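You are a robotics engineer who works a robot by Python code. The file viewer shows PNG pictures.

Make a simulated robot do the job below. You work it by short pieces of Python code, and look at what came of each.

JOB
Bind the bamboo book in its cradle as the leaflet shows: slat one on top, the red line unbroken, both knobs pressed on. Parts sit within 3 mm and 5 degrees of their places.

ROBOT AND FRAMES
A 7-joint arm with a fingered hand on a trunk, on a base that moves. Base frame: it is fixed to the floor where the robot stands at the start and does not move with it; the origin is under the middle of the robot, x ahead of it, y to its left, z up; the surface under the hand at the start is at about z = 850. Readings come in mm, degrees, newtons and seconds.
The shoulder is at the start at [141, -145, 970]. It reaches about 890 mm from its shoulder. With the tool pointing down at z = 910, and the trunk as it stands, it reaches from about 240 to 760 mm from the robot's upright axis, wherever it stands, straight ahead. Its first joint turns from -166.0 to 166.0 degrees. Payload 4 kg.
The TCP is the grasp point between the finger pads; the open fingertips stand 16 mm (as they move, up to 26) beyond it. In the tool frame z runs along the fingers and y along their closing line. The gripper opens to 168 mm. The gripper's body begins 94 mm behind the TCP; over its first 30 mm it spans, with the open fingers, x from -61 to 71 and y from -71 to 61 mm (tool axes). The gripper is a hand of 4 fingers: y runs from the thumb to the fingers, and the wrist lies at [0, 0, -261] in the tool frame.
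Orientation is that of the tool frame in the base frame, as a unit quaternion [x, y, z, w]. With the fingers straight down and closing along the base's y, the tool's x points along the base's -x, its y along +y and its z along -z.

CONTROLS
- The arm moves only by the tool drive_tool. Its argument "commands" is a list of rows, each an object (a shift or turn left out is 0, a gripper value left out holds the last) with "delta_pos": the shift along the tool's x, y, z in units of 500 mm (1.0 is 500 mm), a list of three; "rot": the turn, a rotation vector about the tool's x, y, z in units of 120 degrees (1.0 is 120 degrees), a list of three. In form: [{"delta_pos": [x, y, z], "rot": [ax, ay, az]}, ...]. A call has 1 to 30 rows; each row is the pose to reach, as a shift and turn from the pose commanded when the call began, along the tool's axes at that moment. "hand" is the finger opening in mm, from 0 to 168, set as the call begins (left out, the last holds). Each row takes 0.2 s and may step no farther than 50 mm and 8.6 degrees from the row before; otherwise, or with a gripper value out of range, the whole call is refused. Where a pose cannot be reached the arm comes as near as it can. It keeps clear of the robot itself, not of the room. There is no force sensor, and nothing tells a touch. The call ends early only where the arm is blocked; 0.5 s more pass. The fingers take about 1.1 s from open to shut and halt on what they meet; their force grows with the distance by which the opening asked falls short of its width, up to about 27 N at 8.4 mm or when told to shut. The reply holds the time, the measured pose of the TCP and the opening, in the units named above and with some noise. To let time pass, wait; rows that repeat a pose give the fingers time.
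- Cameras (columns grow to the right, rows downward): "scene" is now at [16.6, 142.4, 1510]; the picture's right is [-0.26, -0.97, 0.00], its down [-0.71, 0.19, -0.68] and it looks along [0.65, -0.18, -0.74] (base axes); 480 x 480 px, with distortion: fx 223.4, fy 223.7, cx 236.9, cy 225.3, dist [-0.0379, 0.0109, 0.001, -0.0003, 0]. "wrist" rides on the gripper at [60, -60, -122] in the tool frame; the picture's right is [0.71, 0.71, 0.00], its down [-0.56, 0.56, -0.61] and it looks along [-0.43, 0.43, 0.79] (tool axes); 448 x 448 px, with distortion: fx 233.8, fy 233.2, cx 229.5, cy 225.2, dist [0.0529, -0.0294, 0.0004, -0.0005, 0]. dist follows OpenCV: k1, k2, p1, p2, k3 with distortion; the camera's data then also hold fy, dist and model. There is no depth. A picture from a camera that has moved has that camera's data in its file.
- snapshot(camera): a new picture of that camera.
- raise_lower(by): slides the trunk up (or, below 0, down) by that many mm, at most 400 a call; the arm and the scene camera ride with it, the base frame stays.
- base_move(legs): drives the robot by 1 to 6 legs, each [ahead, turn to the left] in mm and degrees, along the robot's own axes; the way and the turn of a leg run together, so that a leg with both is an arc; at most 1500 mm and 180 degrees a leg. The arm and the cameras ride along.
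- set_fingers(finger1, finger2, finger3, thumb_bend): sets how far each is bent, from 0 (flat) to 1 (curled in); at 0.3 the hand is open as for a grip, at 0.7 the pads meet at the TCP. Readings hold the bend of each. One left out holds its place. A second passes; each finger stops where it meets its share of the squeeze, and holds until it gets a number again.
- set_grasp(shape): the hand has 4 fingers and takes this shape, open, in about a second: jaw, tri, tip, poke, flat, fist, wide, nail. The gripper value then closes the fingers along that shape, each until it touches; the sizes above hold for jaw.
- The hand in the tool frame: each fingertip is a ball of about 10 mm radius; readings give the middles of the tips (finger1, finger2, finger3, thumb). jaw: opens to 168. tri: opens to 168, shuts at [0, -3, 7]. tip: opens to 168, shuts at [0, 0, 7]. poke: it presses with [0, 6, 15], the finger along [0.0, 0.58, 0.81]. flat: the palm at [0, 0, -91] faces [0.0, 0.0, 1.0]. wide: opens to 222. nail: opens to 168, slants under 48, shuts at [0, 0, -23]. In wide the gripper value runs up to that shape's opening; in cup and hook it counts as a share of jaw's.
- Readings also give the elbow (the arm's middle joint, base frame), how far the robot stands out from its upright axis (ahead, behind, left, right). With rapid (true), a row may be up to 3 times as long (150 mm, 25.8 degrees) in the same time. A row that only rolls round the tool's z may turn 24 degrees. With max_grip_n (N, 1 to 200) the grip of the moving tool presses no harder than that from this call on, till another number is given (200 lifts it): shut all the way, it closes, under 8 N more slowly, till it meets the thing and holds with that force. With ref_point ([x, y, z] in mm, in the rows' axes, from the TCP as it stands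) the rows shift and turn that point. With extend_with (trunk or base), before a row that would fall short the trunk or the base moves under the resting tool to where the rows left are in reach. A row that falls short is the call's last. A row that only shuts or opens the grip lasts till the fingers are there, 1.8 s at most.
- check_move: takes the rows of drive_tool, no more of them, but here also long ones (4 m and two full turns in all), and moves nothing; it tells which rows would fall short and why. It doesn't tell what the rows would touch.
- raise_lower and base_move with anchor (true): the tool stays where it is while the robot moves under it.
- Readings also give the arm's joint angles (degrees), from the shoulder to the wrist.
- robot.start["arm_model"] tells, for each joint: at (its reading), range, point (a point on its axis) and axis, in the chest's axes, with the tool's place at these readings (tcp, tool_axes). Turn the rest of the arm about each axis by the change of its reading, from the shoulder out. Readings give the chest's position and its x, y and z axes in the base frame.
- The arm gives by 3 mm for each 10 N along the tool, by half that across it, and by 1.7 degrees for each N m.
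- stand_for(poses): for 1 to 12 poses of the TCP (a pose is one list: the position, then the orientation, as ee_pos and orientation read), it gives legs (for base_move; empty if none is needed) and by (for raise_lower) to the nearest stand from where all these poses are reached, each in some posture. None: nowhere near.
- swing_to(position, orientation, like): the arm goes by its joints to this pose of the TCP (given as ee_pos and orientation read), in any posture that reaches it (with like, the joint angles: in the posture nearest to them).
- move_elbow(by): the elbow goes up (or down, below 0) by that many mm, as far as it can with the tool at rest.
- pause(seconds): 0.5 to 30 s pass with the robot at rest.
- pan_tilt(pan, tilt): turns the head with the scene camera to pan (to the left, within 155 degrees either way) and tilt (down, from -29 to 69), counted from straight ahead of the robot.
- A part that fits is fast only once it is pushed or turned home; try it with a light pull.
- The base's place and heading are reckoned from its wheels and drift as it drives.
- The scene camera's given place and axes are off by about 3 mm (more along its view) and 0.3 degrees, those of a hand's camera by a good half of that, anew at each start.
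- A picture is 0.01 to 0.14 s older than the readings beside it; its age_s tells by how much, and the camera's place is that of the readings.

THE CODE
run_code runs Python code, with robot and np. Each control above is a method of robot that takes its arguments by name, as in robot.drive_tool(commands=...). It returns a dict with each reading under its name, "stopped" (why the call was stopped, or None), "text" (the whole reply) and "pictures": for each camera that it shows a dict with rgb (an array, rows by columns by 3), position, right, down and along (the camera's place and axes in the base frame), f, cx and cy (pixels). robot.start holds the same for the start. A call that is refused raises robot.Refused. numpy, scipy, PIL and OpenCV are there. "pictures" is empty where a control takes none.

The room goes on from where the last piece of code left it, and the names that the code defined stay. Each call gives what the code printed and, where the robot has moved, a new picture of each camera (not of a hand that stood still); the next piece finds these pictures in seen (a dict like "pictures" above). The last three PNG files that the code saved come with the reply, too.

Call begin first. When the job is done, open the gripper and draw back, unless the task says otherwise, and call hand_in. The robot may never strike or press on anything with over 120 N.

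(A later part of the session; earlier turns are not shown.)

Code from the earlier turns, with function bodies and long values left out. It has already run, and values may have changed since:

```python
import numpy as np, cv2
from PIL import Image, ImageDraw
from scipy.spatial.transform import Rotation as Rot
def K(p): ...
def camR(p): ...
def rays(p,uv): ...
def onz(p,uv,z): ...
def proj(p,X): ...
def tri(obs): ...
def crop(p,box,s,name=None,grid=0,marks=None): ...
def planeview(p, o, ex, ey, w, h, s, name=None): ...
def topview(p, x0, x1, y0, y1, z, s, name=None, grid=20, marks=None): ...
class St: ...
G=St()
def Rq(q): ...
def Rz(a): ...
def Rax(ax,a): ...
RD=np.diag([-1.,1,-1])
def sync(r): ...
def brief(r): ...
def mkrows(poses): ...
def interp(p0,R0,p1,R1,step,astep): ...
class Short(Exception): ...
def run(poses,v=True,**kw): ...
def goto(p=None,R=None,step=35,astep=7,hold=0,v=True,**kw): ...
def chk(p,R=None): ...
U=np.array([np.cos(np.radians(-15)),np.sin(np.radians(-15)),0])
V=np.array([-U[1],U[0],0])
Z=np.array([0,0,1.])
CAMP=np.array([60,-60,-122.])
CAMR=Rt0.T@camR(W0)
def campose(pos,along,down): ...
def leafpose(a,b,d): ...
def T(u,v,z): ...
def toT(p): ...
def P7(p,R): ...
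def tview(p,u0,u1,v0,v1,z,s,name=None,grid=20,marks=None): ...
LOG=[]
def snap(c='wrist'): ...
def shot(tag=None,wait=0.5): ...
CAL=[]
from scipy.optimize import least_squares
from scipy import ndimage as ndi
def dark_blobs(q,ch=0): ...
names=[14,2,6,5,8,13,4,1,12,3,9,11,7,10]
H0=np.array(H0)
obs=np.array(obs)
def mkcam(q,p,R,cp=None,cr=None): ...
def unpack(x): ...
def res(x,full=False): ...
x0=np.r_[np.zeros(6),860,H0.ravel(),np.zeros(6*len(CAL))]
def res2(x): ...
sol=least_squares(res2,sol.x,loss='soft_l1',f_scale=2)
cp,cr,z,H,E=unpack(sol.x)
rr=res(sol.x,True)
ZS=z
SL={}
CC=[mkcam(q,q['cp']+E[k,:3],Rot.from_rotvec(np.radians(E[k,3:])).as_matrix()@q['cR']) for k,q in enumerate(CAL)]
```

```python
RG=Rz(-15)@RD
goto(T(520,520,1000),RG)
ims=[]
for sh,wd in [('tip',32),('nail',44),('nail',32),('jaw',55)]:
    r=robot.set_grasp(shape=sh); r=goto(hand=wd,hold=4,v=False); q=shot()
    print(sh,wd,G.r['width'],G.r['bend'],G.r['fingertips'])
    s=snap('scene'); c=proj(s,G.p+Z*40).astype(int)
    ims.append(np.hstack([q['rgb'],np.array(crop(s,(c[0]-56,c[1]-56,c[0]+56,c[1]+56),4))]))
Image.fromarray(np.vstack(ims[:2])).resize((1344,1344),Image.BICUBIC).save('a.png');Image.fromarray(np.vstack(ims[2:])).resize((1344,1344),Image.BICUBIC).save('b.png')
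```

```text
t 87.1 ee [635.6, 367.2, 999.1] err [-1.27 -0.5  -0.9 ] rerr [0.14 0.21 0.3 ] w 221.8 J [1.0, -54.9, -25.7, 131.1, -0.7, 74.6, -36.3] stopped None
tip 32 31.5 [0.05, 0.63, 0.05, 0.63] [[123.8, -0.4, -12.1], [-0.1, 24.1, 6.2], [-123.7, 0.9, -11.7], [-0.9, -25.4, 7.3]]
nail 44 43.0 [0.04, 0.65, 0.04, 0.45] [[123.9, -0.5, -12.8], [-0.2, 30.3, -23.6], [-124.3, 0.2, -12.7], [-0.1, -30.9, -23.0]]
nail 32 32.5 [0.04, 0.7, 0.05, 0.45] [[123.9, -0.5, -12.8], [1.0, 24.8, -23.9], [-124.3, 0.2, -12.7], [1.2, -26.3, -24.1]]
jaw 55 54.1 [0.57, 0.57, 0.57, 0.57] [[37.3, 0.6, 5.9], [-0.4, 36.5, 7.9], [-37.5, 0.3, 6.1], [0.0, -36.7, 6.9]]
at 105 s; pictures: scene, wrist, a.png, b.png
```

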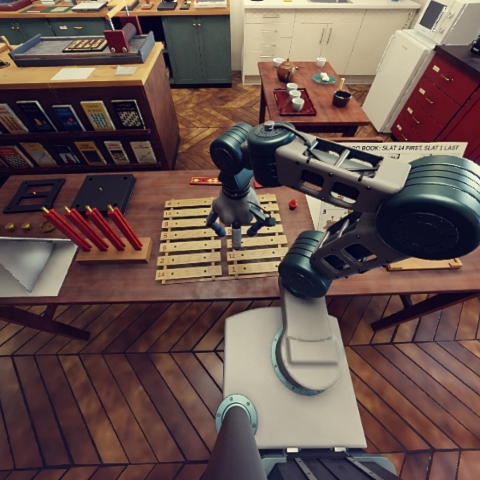

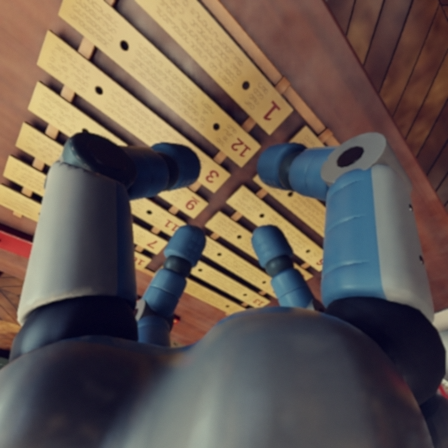

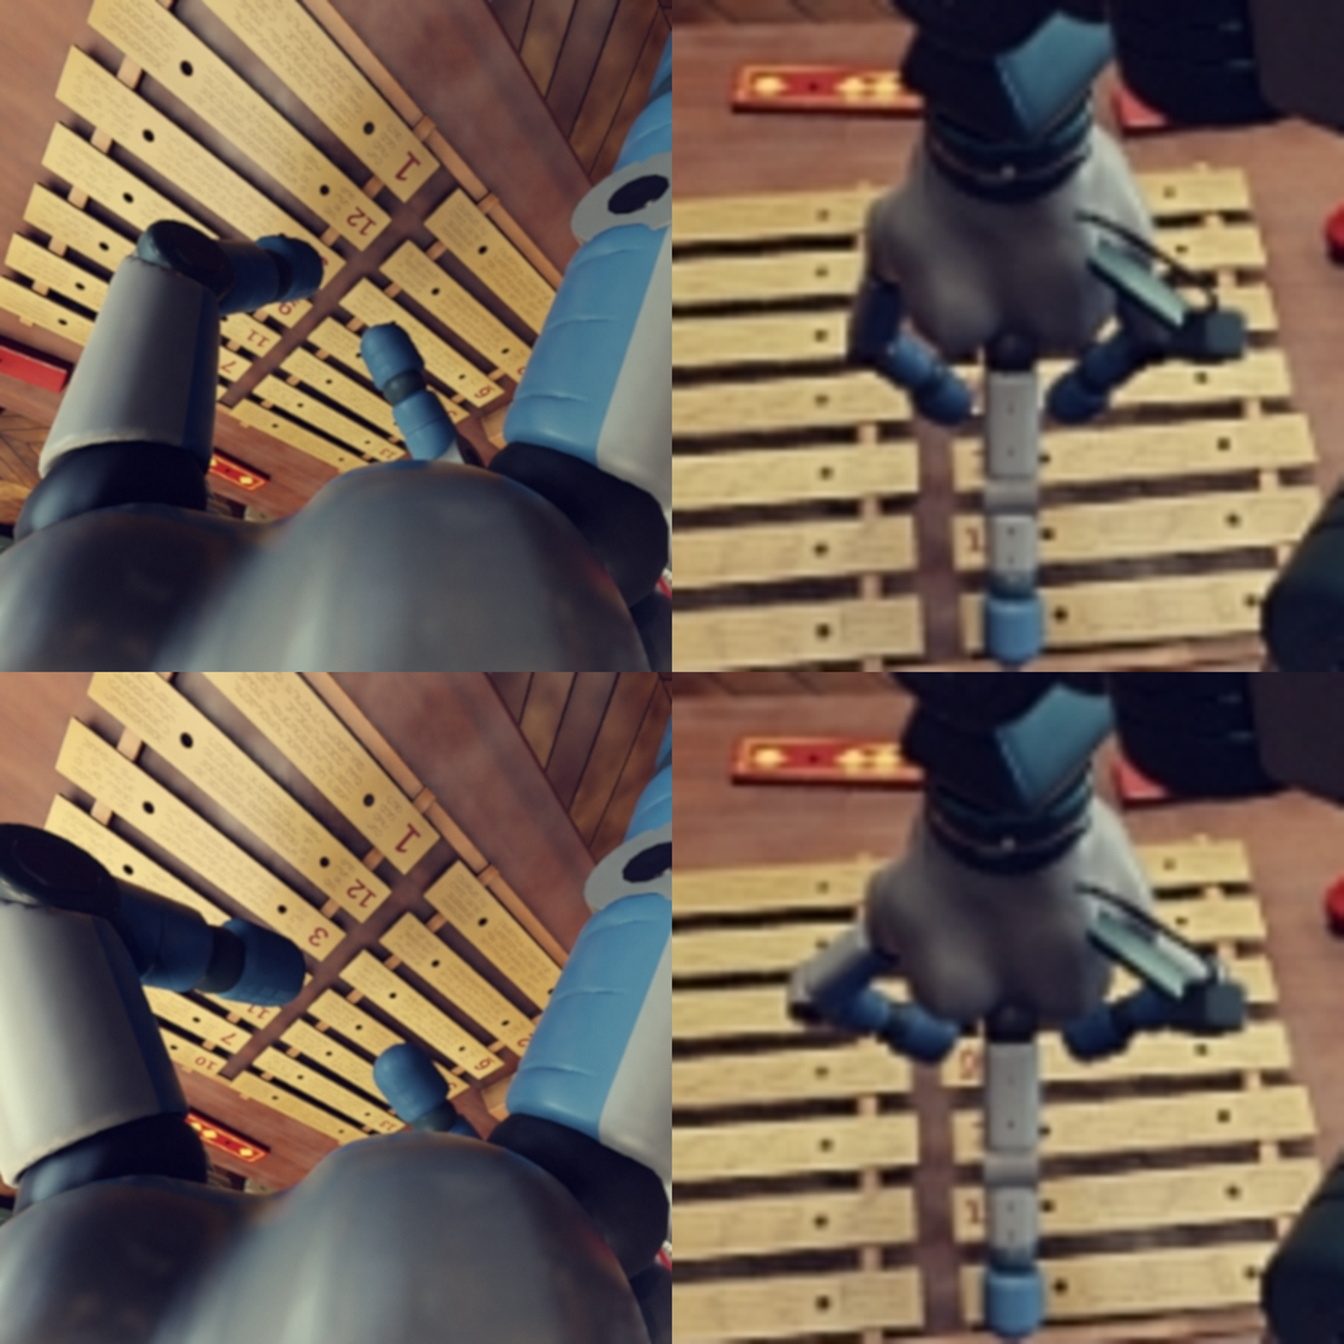

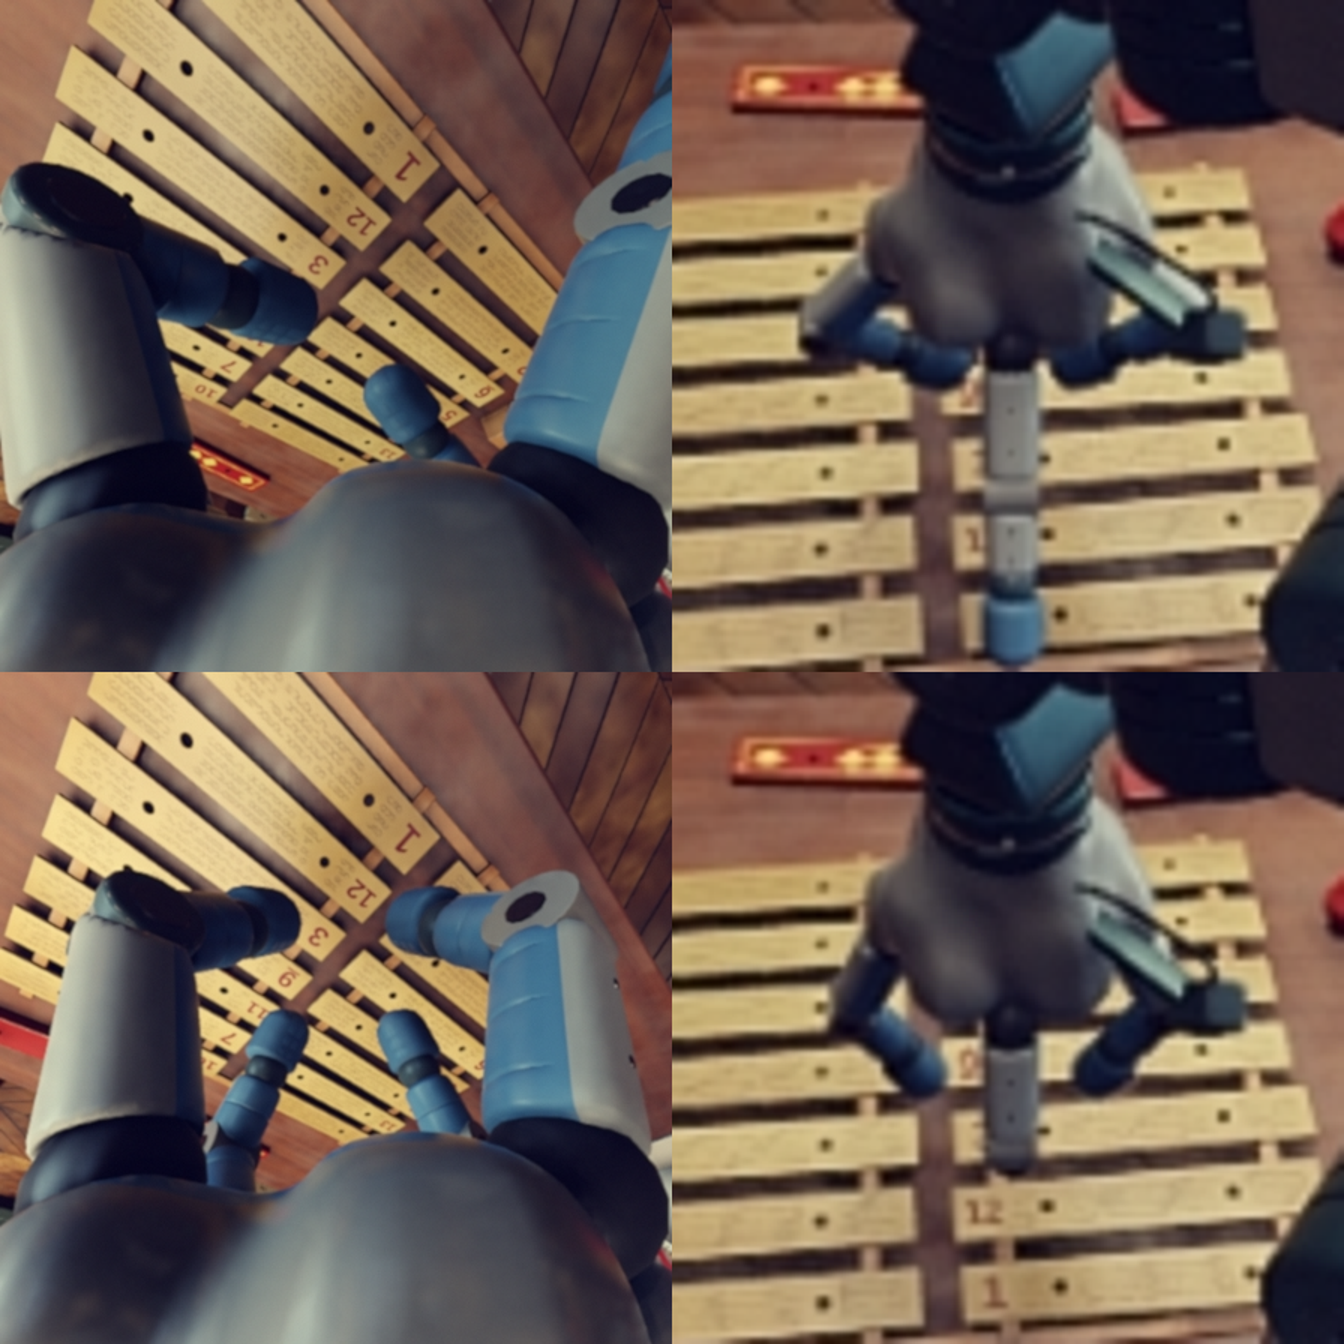

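```python
def RY(a): return Rz(-60+a)@RD   # a=0: camera on near side looking along +U
def cam(q,wm=0.5):
    # blend of commanded and measured pose
    Rm=Rot.from_matrix([q['Rm'],camR(q)@CAMR.T]).mean().as_matrix()
    pm=(q['ee']+q['position']-Rm@np.array([60.6,-60.8,-120.7]))/2
    return mkcam(q,q['cp']*(1-wm)+pm*wm,Rm)
goto(T(640,480,1020),RY(0),hand=168,v=False)
BD=[]
for (u,v,z,a) in [(800,400,1020,0),(840,390,990,-30),(850,400,990,-70)]:
    t=chk(T(u,v,z),RY(a)); print(t[:60])
    goto(T(u,v,z),RY(a)); BD.append(cam(shot()))
for i,q in enumerate(BD): crop(q,(80,40,380,320),4,'abc'[i]+'.png',grid=20)
```

```text
every row is in reach
fingertips at the last pose, as now be
t 108.7 ee [877.0, 177.2, 1018.7] err [ 0.73 -2.12 -1.3 ] rerr [-0.04  0.16  0.16] w 167.1 J [10.5, -21.0, 20.0, 78.0, 0.2, 82.2, -35.2] stopped None
every row is in reach
fingertips at the last pose, as now be
t 110.6 ee [912.6, 159.6, 990.5] err [0.28 0.3  0.5 ] rerr [-0.08  0.24 -0.16] w 167.1 J [6.3, -13.4, 28.7, 70.8, 0.1, 80.7, -8.3] stopped None
every row is in reach
fingertips at the last pose, as now be
t 112.7 ee [924.0, 166.5, 988.4] err [-0.56  0.13 -1.6 ] rerr [-0.1  -0.05  0.05] w 167.1 J [0.3, -6.3, 30.4, 68.3, 0.2, 81.3, 30.3] stopped None
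at 113 s; pictures: scene, wrist, a.png, b.png, c.png
```

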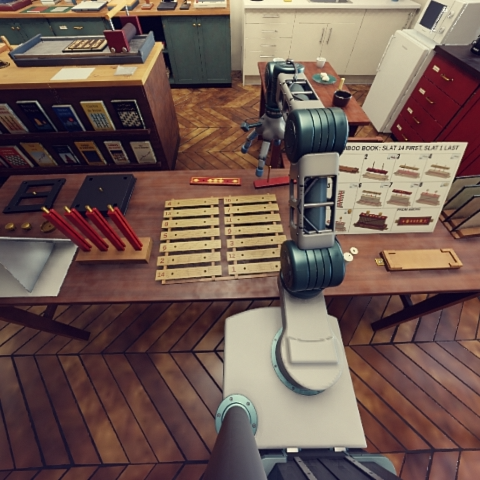

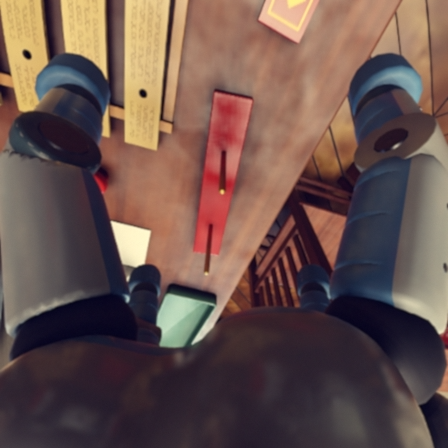

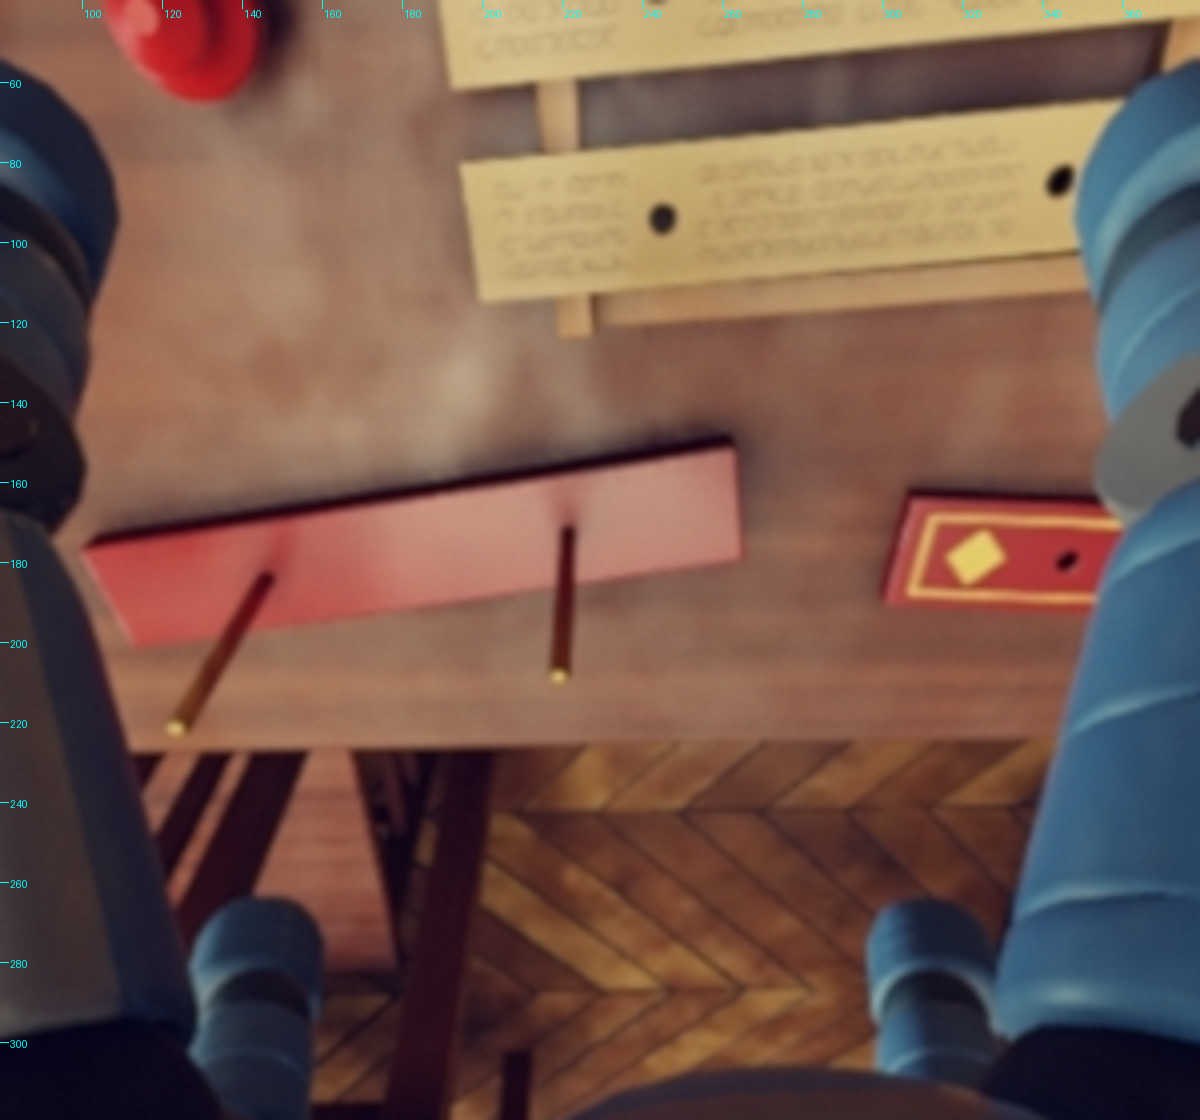

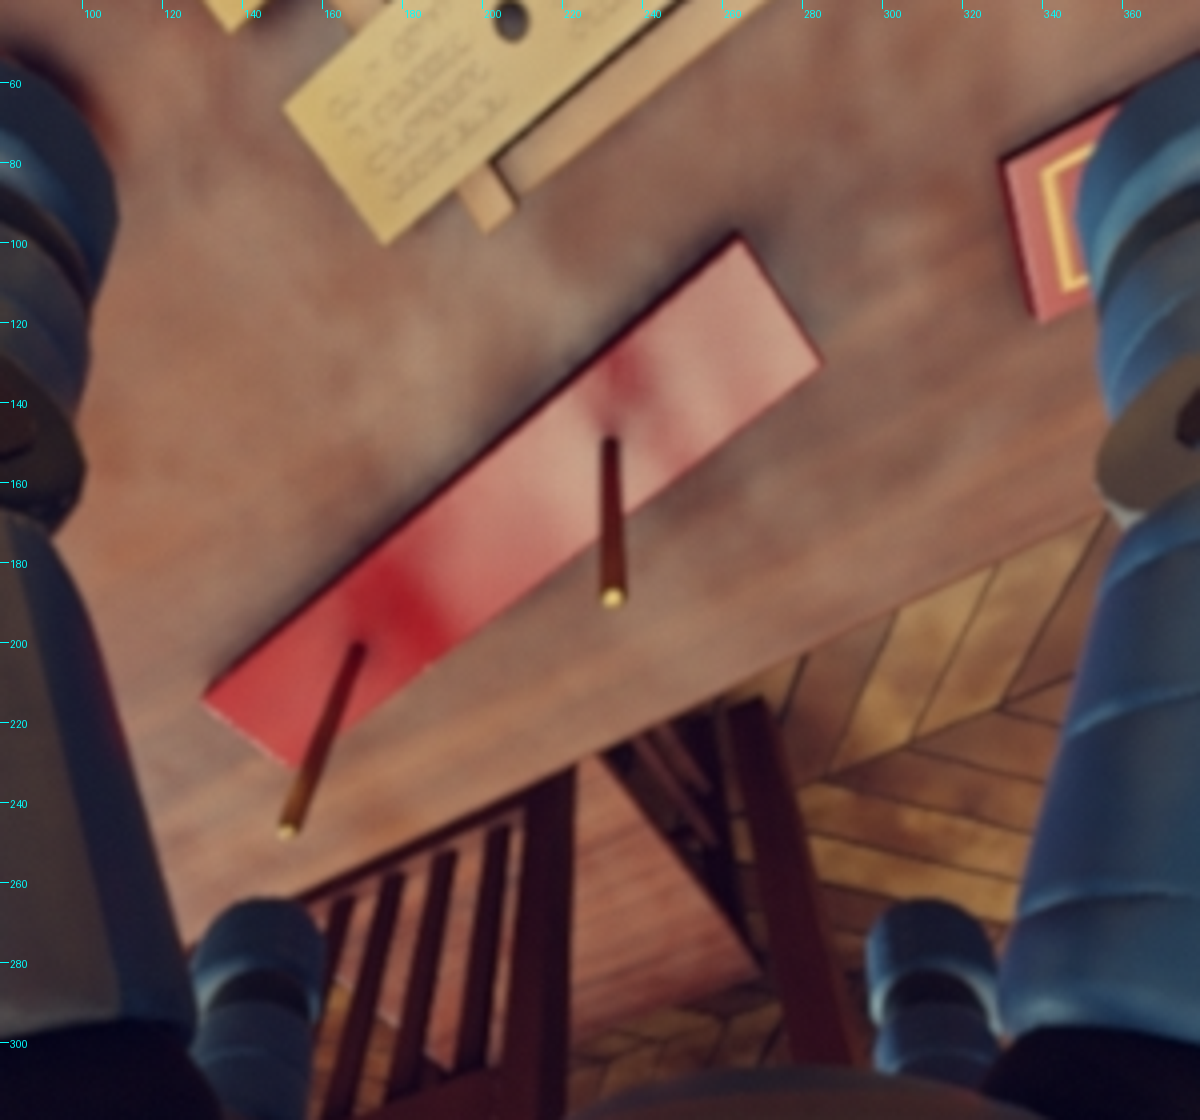

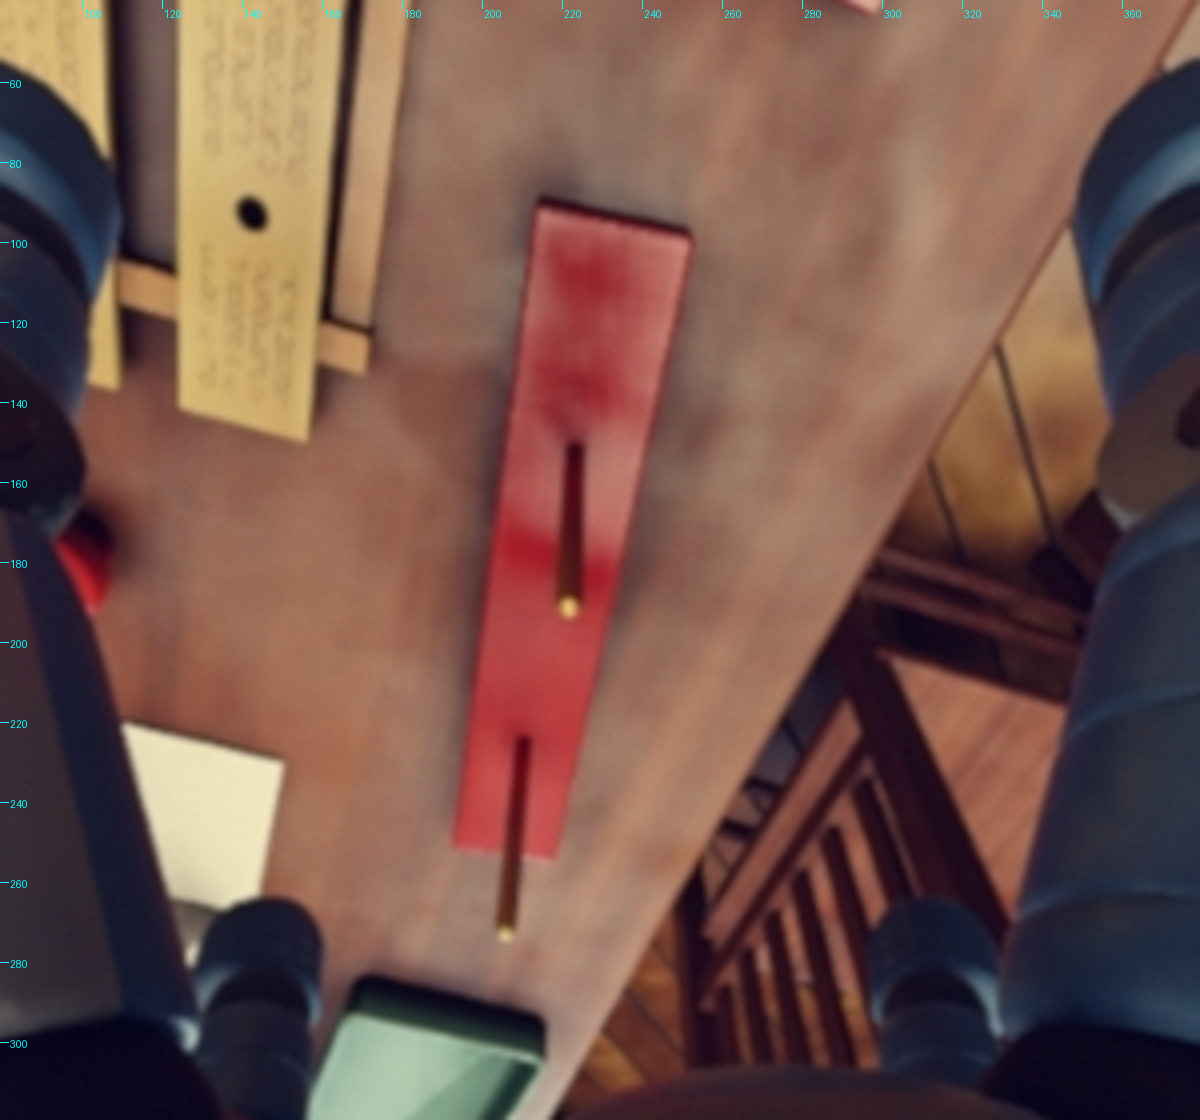

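```python
def cpx(x,y,box=(80,40),s=4): return (x/s+box[0]-.5,y/s+box[1]-.5)
pts=dict(tipL=[(559,677),(612,598),(569,607)],tipR=[(176,728),(287,831),(505,934)],
 cNL=[(735,447),(738,238),(538,207)],cFL=[(741,559),(823,364),(692,240)],cNR=[(84,549),(203,701),(453,848)],cFR=[(135,646),(298,772),(555,859)],
 footL=[(569,531),(610,441),(575,446)],footR=[(267,578),(358,648),(523,739)])
BP={}
for n,l in pts.items():
    X,e=tri([(q,cpx(*uv)) for q,uv in zip(BD,l)]); BP[n]=toT(X); print(n,toT(X),np.round(e,2))
goto(T(720,420,1060),RY(0),v=False)
goto(T(480,330,1060),RY(0),v=False)
goto(T(470,-60,1040),RY(0),v=False)
CR=[]
for (u,v,z,a) in [(465,-62,980,0),(465,-62,950,45),(465,-62,950,-45)]:
    goto(T(u,v,z),RY(a)); CR.append(cam(shot()))
for i,q in enumerate(CR): crop(q,(80,20,380,300),4,'abc'[i]+'.png',grid=20)
```

```text
tipL [847.59 389.53 946.83] [0.54 0.81 0.13]
tipR [864.03 290.39 946.7 ] [0.38 0.48 0.07]
cNL [820.4  440.25 862.23] [0.71 1.11 0.12]
cFL [856.73 446.37 863.3 ] [0.16 0.56 0.5 ]
cNR [854.24 235.71 865.33] [0.58 0.86 0.25]
cFR [892.58 239.43 862.16] [0.72 1.43 0.75]
footL [847.11 390.21 862.53] [0.07 0.64 0.67]
footR [863.54 291.19 864.7 ] [0.08 0.74 0.72]
t 117.3 ee [633.6, 203.4, 1060.5] err [84.55  8.88  0.5 ] rerr [ 0.11 -0.73 -0.  ] w 167.1 J [17.2, -34.5, -33.3, 124.0, -0.4, 88.5, -27.7] stopped stopped in row 7: the arm was blocked (arm near the robot's body); the commanded pose is now the measured one
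t: 117.3
ee_pos: [633.6, 203.4, 1060.5]
orientation: [0.5, 0.866, 0.004, 0.005]
width: 167.1
shape: jaw
bend: [0.3, 0.3, 0.3, 0.29]
fingertips: [[93.9, 0.4, 7.1], [0.5, 94.1, 5.4], [-93.8, 0.1, 6.9], [-0.1, -92.3, 6.5]]
joint angles: [17.2, -34.5, -33.3, 124.0, -0.4, 88.5, -27.7]
elbow: [347.1, 194.5, 1286.1]
joints allow a turn about the tool's z of: [100.0, -150.0]
trunk travel left (down, up): [-533.0, 57.0]
robot x, y, heading: [253.8, 299.9, -15.6]
stands out: [468.0, 255.0, 267.0, 267.0]
chest position: [259.7, 301.2, 1050.2]
chest axes: [[0.9639, -0.2664, 0.001], [0.2664, 0.9639, 0.0008], [-0.0012, -0.0005, 1.0]]
head pan, tilt: [0.0, 55.0]
stopped in row 7: the arm was blocked (arm near the robot's body); the commanded pose is now the measured one
Traceback (most recent call last):
  File "code21", line 10, in <module>
    goto(T(480,330,1060),RY(0),v=False)
    ~~~~^^^^^^^^^^^^^^^^^^^^^^^^^^^^^^^
Short: stopped in row 7: the arm was blocked (arm near the robot's body); the commanded pose is now the measured one
at 117 s; pictures: scene, wrist
```

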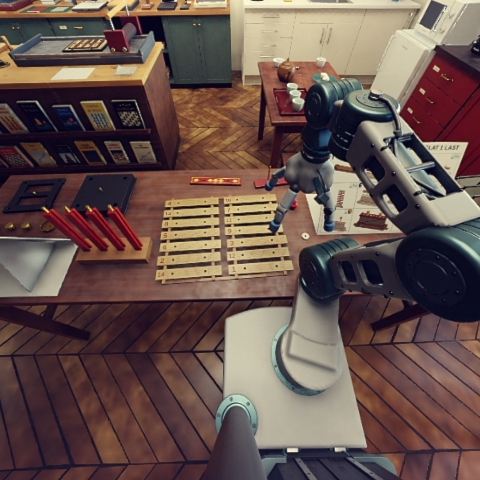

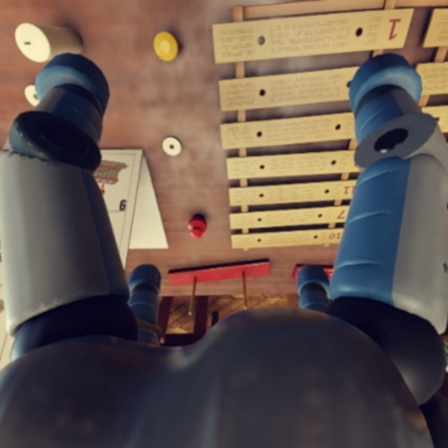

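```python
r=robot.pause(seconds=1); print(r['text']); sync(r)
def path(wps,step=35,astep=7):
    ps=[];p,R=G.p,G.R
    for q,S in wps:
        q=np.array(q,float); ps+=interp(p,R,q,S,step,astep); p,R=q,S
    return ps
def chkp(ps): return robot.check_move(commands=mkrows(ps))['text'].split('\nfingertips')[0]
for u,z in [(560,1060),(590,1100),(600,1130)]:
    ps=path([(T(u+20,370,z),RY(0)),(T(u,220,z),RY(0)),(T(470,-60,1040),RY(0))],25)
    print(u,z,len(ps),chkp(ps))
```

```text
t: 118.3
ee_pos: [634.5, 203.6, 1060.3]
orientation: [0.501, 0.866, 0.003, 0.007]
width: 167.1
shape: jaw
bend: [0.3, 0.3, 0.3, 0.29]
fingertips: [[93.9, 0.4, 7.1], [0.5, 94.1, 5.4], [-93.8, 0.1, 6.9], [-0.1, -92.3, 6.5]]
joint angles: [17.2, -34.5, -33.2, 124.0, -0.5, 88.4, -27.7]
elbow: [347.1, 194.5, 1286.1]
trunk travel left (down, up): [-533.0, 57.0]
robot x, y, heading: [253.7, 299.9, -15.7]
stands out: [469.0, 255.0, 267.0, 267.0]
chest position: [261.1, 302.7, 1049.1]
chest axes: [[0.9638, -0.2665, 0.0], [0.2665, 0.9638, 0.0], [0.0, 0.0, 1.0]]
head pan, tilt: [0.0, 55.0]
560 1060 20 every row is in reach
590 1100 23 every row is in reach
600 1130 24 every row is in reach
at 118 s; pictures: scene, wrist
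```

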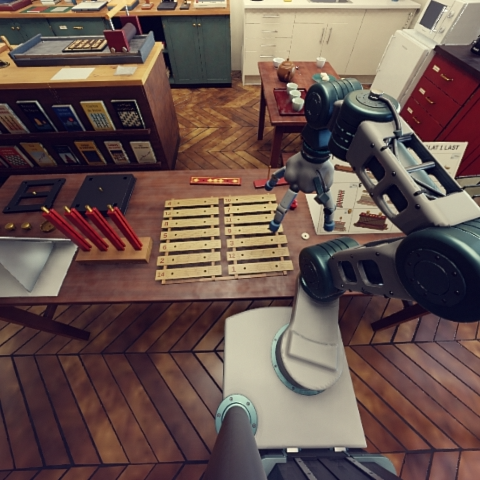

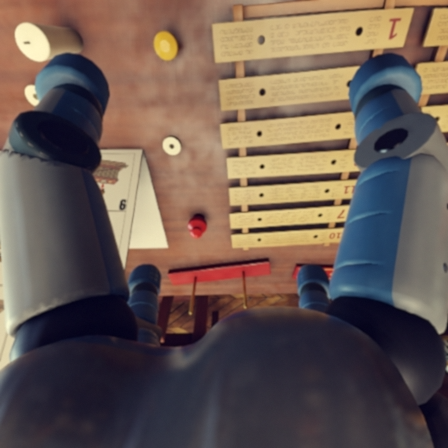

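```python
run(path([(T(590,370,1100),RY(0)),(T(580,220,1100),RY(0)),(T(470,-60,1040),RY(0))],22),hand=70)
CR=[]
for (u,v,z,a) in [(465,-62,980,0),(465,-62,950,45),(465,-62,950,-45)]:
    goto(T(u,v,z),RY(a),hand=168); CR.append(cam(shot()))
for i,q in enumerate(CR): crop(q,(80,20,380,300),4,'abc'[i]+'.png',grid=20)
```

```text
t 123.7 ee [438.4, -180.8, 1039.1] err [-0.06 -1.2  -0.9 ] rerr [ 0.21  0.14 -0.16] w 69.7 J [71.0, -16.8, -0.4, 100.0, 0.6, 80.7, -100.2] stopped None
t 124.5 ee [430.9, -182.5, 978.1] err [-2.21 -2.26 -1.9 ] rerr [ 0.27  0.24 -0.16] w 165.1 J [72.1, -17.1, 1.2, 110.2, 0.3, 68.9, -100.7] stopped None
t 126.7 ee [434.2, -180.7, 948.6] err [ 1.09 -0.46 -1.4 ] rerr [0.36 0.07 0.07] w 167.6 J [77.9, -26.0, 4.4, 112.6, 0.0, 63.3, -142.5] stopped None
t 130.3 ee [434.6, -181.2, 948.2] err [ 1.49 -0.96 -1.8 ] rerr [ 0.07 -0.09  0.05] w 167.6 J [64.7, -6.0, 2.0, 115.3, -0.4, 62.8, -58.9] stopped None
at 131 s; pictures: scene, wrist, a.png, b.png, c.png
```

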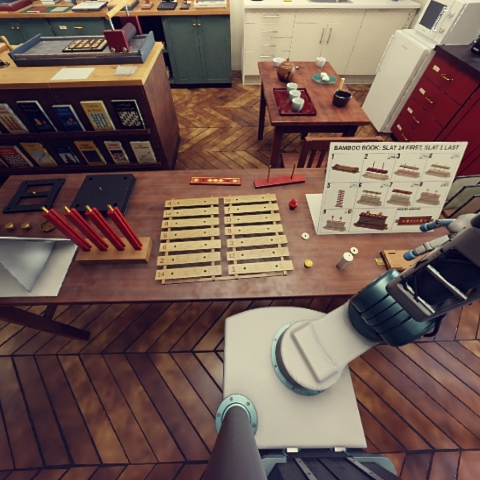

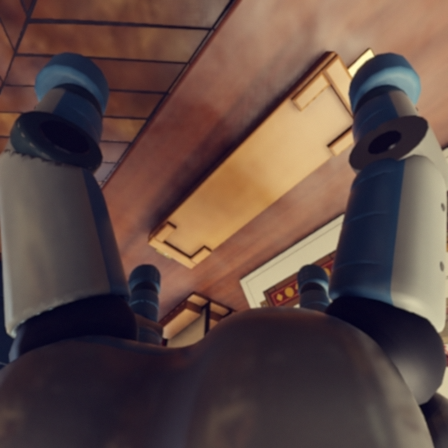

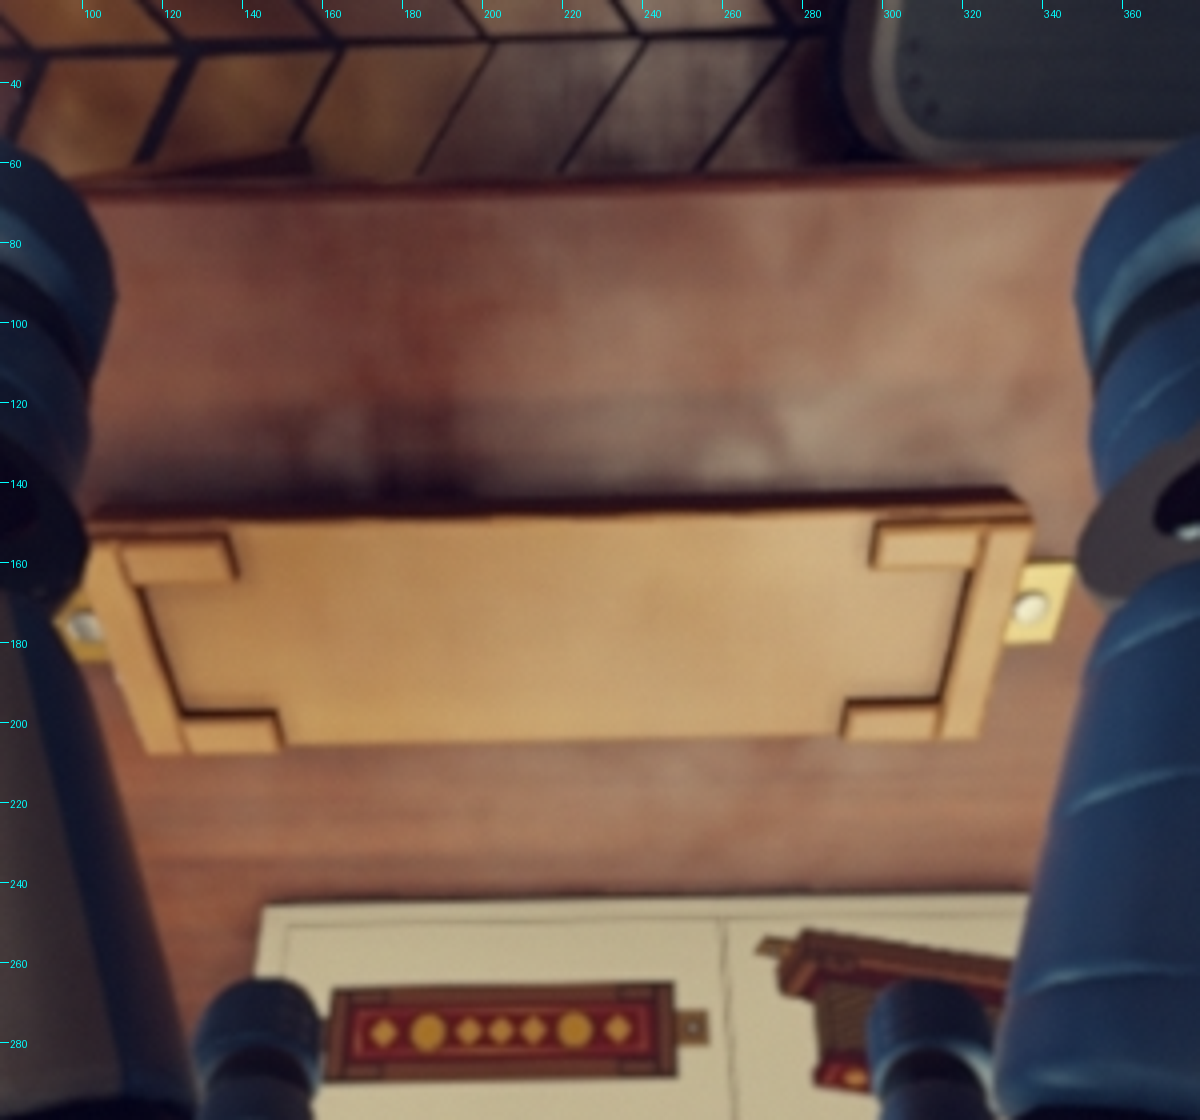

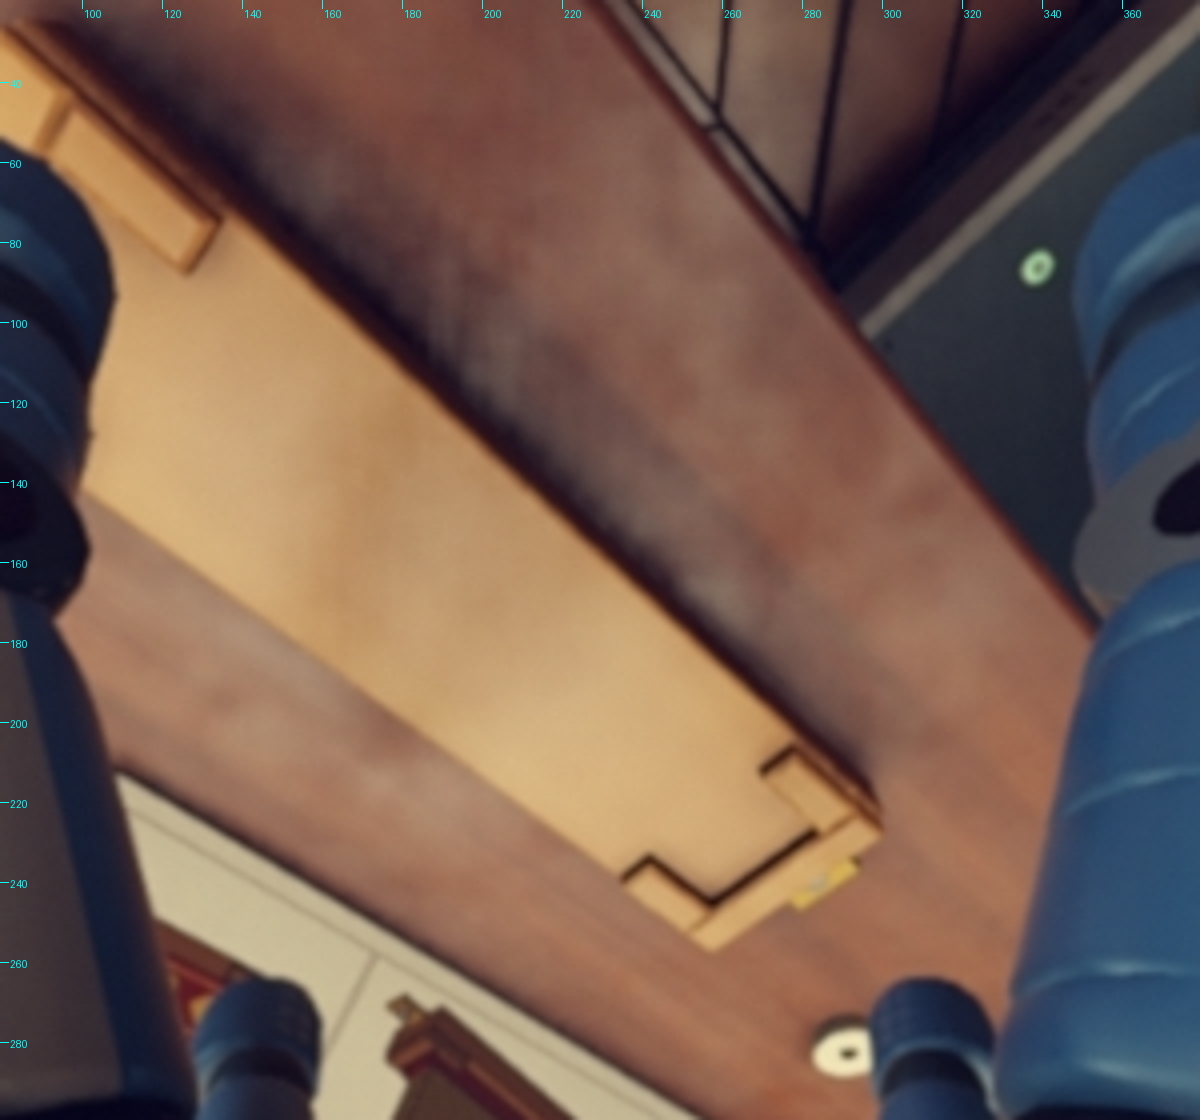

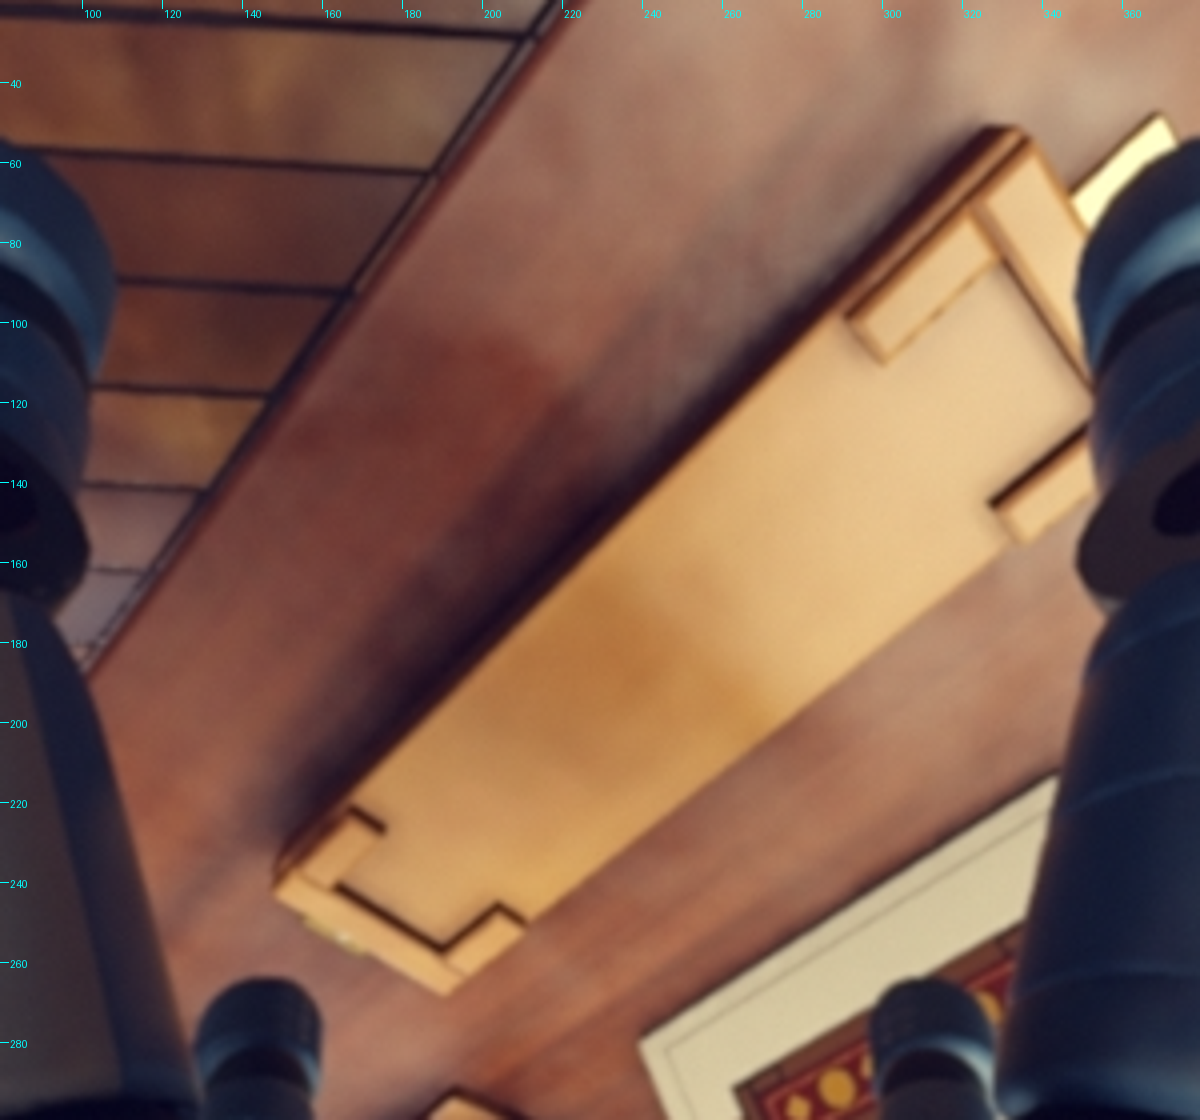

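```python
pts=dict(LN=[(1033,523),(884,830),(1030,140)],LF=[(978,738),(711,950),None],RF=[(148,755),None,(444,995)],RN=[(90,542),(5,32),(273,888)],
 LFi=[(940,706),(712,908),None],RFi=[(183,719),None,(443,955)],LNb=[(874,568),(765,778),(886,364)],RNb=[(236,583),(188,273),(384,835)],
 LFb=[(847,708),(650,864),(996,510)],RFb=[(274,718),None,(498,911)],LFfloor=[(845,698),(650,853),(987,502)],RFfloor=[(278,709),None,(498,901)])
CP={}
for n,l in pts.items():
    X,e=tri([(q,cpx(*uv,box=(80,20))) for q,uv in zip(CR,l) if uv]); CP[n]=toT(X); print(n,toT(X),np.round(e,2))
print(np.mean([CP[k] for k in('LN','LF','RF','RN')],0),np.mean([CP[k] for k in('LNb','LFb','RFb','RNb')],0))
tview(CR[0],415,525,-205,75,872,5,'a.png',10);
```

```text
LN [462.65  43.77 874.7 ] [1.08 0.92 0.45]
LF [525.26  45.95 874.16] [0.49 0.47]
RF [ 528.56 -190.03  876.43] [0.37 0.34]
RN [ 467.22 -189.46  874.56] [3.34 4.29 0.85]
LFi [513.22  32.03 875.81] [0.82 0.79]
RFi [ 517.68 -177.76  875.11] [0.21 0.19]
LNb [474.01   7.36 875.01] [0.54 0.88 0.63]
RNb [ 477.29 -153.88  874.37] [0.97 1.37 0.08]
LFb [514.66   7.62 874.63] [0.77 0.6  0.47]
RFb [ 517.25 -152.64  875.3 ] [0.22 0.21]
LFfloor [514.1    7.57 870.37] [0.5  0.47 0.23]
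RFfloor [ 516.53 -152.31  871.79] [0.15 0.14]
[495.92 -72.44 874.96] [495.81 -72.88 874.82]
at 131 s; pictures: a.png
```

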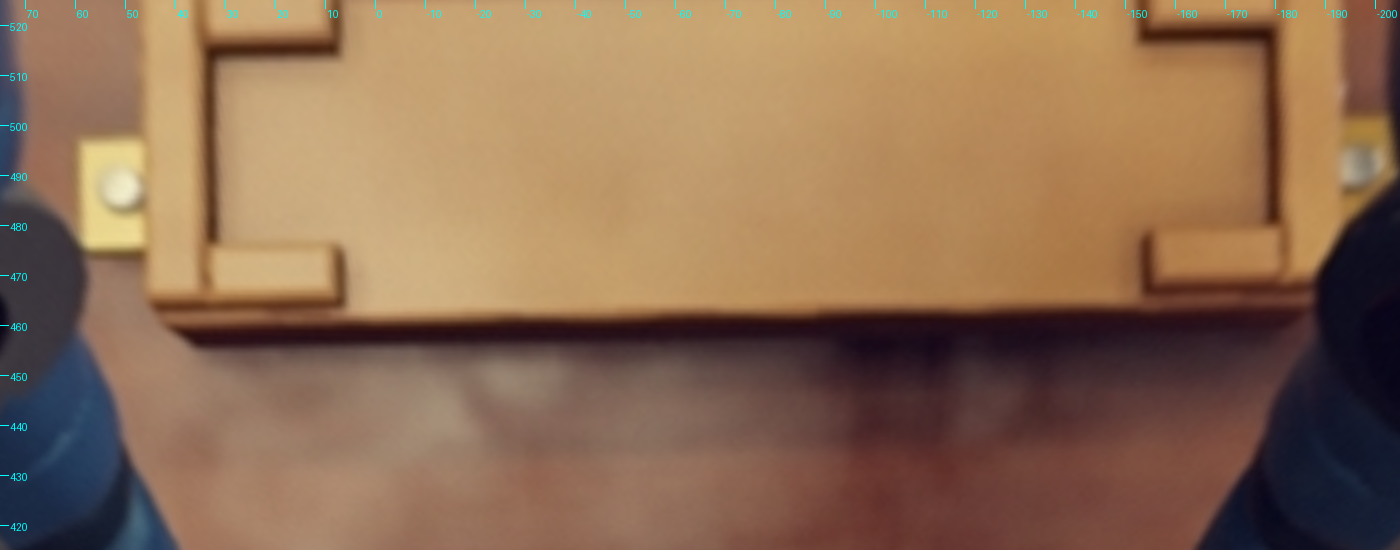

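```python
goto(T(480,-50,1040),RY(0),hand=80,v=False)
run(path([(T(580,220,1100),RY(0)),(T(600,400,1100),RY(0))],25))
run(path([(T(800,400,1060),RY(9.4)),(T(855.6,340.3,1010),RY(9.4))],30),hand=125)
q=cam(shot()); BD.append(q)
crop(q,(80,40,380,320),4,'a.png',grid=20,marks=proj(q,[T(*BP[k]) for k in BP]));
print(q['ee']-q['cp'])
```

```text
t 137.2 ee [682.7, 230.4, 1099.8] err [-0.38 -0.68 -0.2 ] rerr [ 0.07  0.36 -0.16] w 79.7 J [9.8, -29.3, -22.4, 108.7, 0.9, 93.9, -26.7] stopped None
t 139.9 ee [914.6, 105.9, 1008.0] err [ 0.08 -1.36 -2.  ] rerr [0.2  0.16 0.03] w 124.9 J [8.8, -9.9, 32.4, 61.3, -1.3, 86.5, -52.5] stopped None
[-0.02 -0.56 -1.2 ]
at 140 s; pictures: scene, wrist, a.png
```

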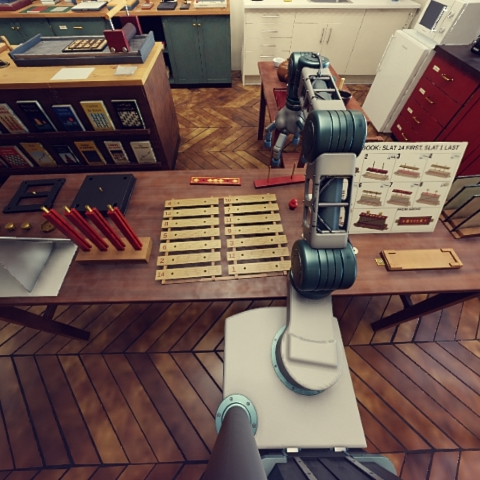

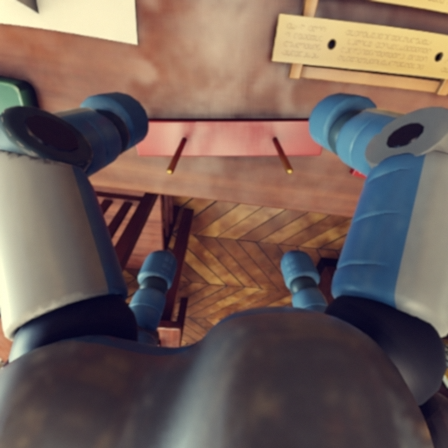

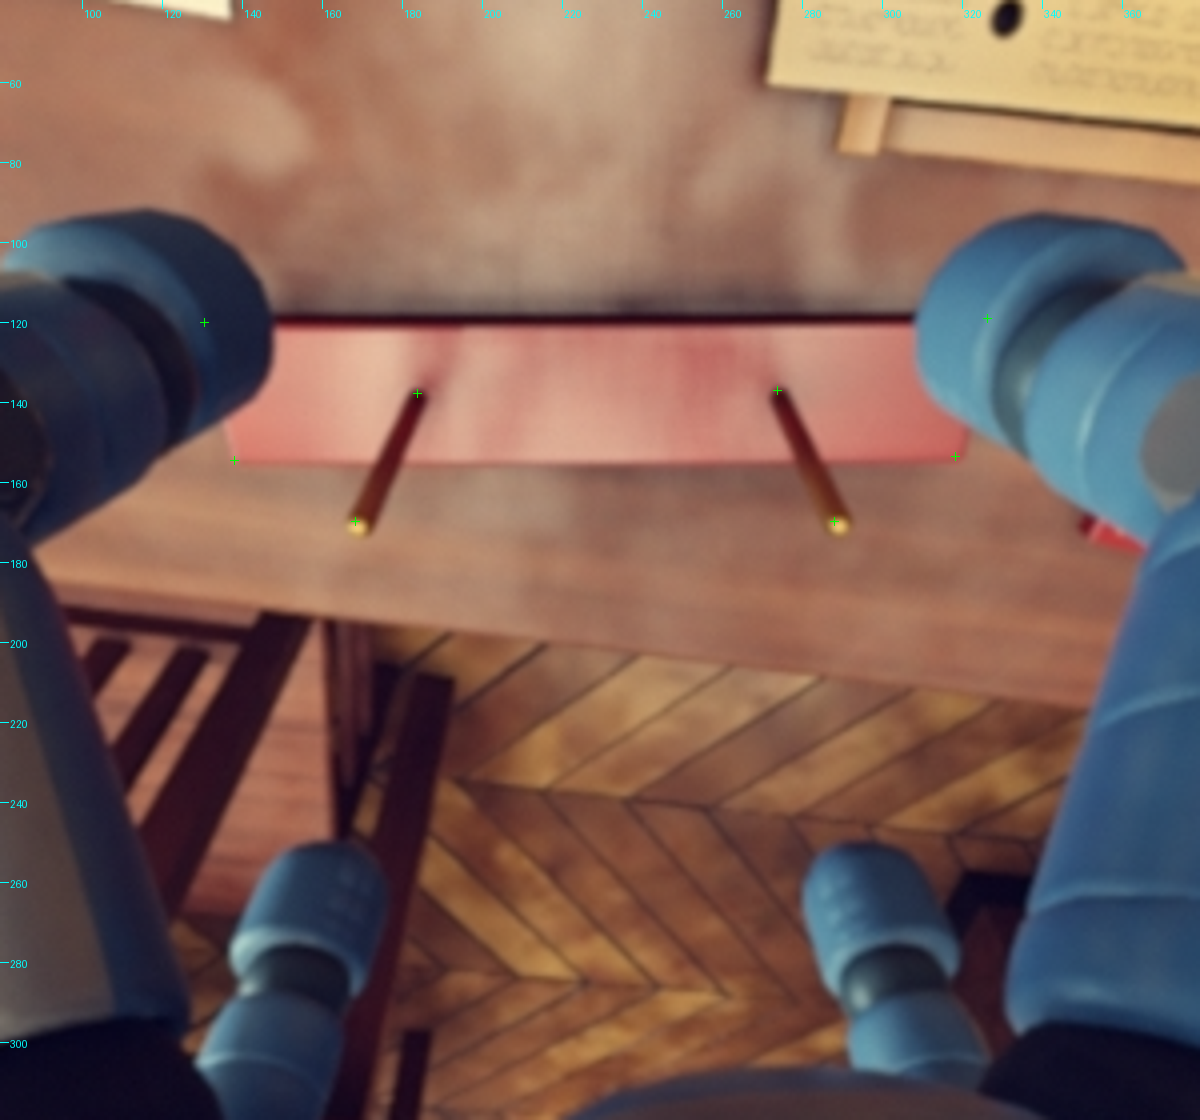

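```python
goto(T(856.3,341,960),hand=85,hold=3,v=False)
goto(T(856.3,341,885),step=15)
q=cam(shot()); BD.append(q)
crop(q,(80,60,380,340),4,'a.png',grid=20,marks=proj(q,[T(*BP[k]) for k in BP]));
print(q['ee']-q['cp'],q['tips'])
```

```text
t 143.2 ee [915.5, 107.4, 884.0] err [ 0.12 -0.35 -1.  ] rerr [0.1  0.21 0.03] w 85.3 J [10.5, -12.5, 37.2, 78.7, -0.1, 64.2, -52.6] stopped None
[ 0.32  0.05 -1.  ] [[ 52.3  -0.4   7.5]
 [  0.5  51.5   6.8]
 [-52.2   0.3   7.8]
 [  0.  -52.1   6.6]]
at 144 s; pictures: scene, wrist, a.png
```

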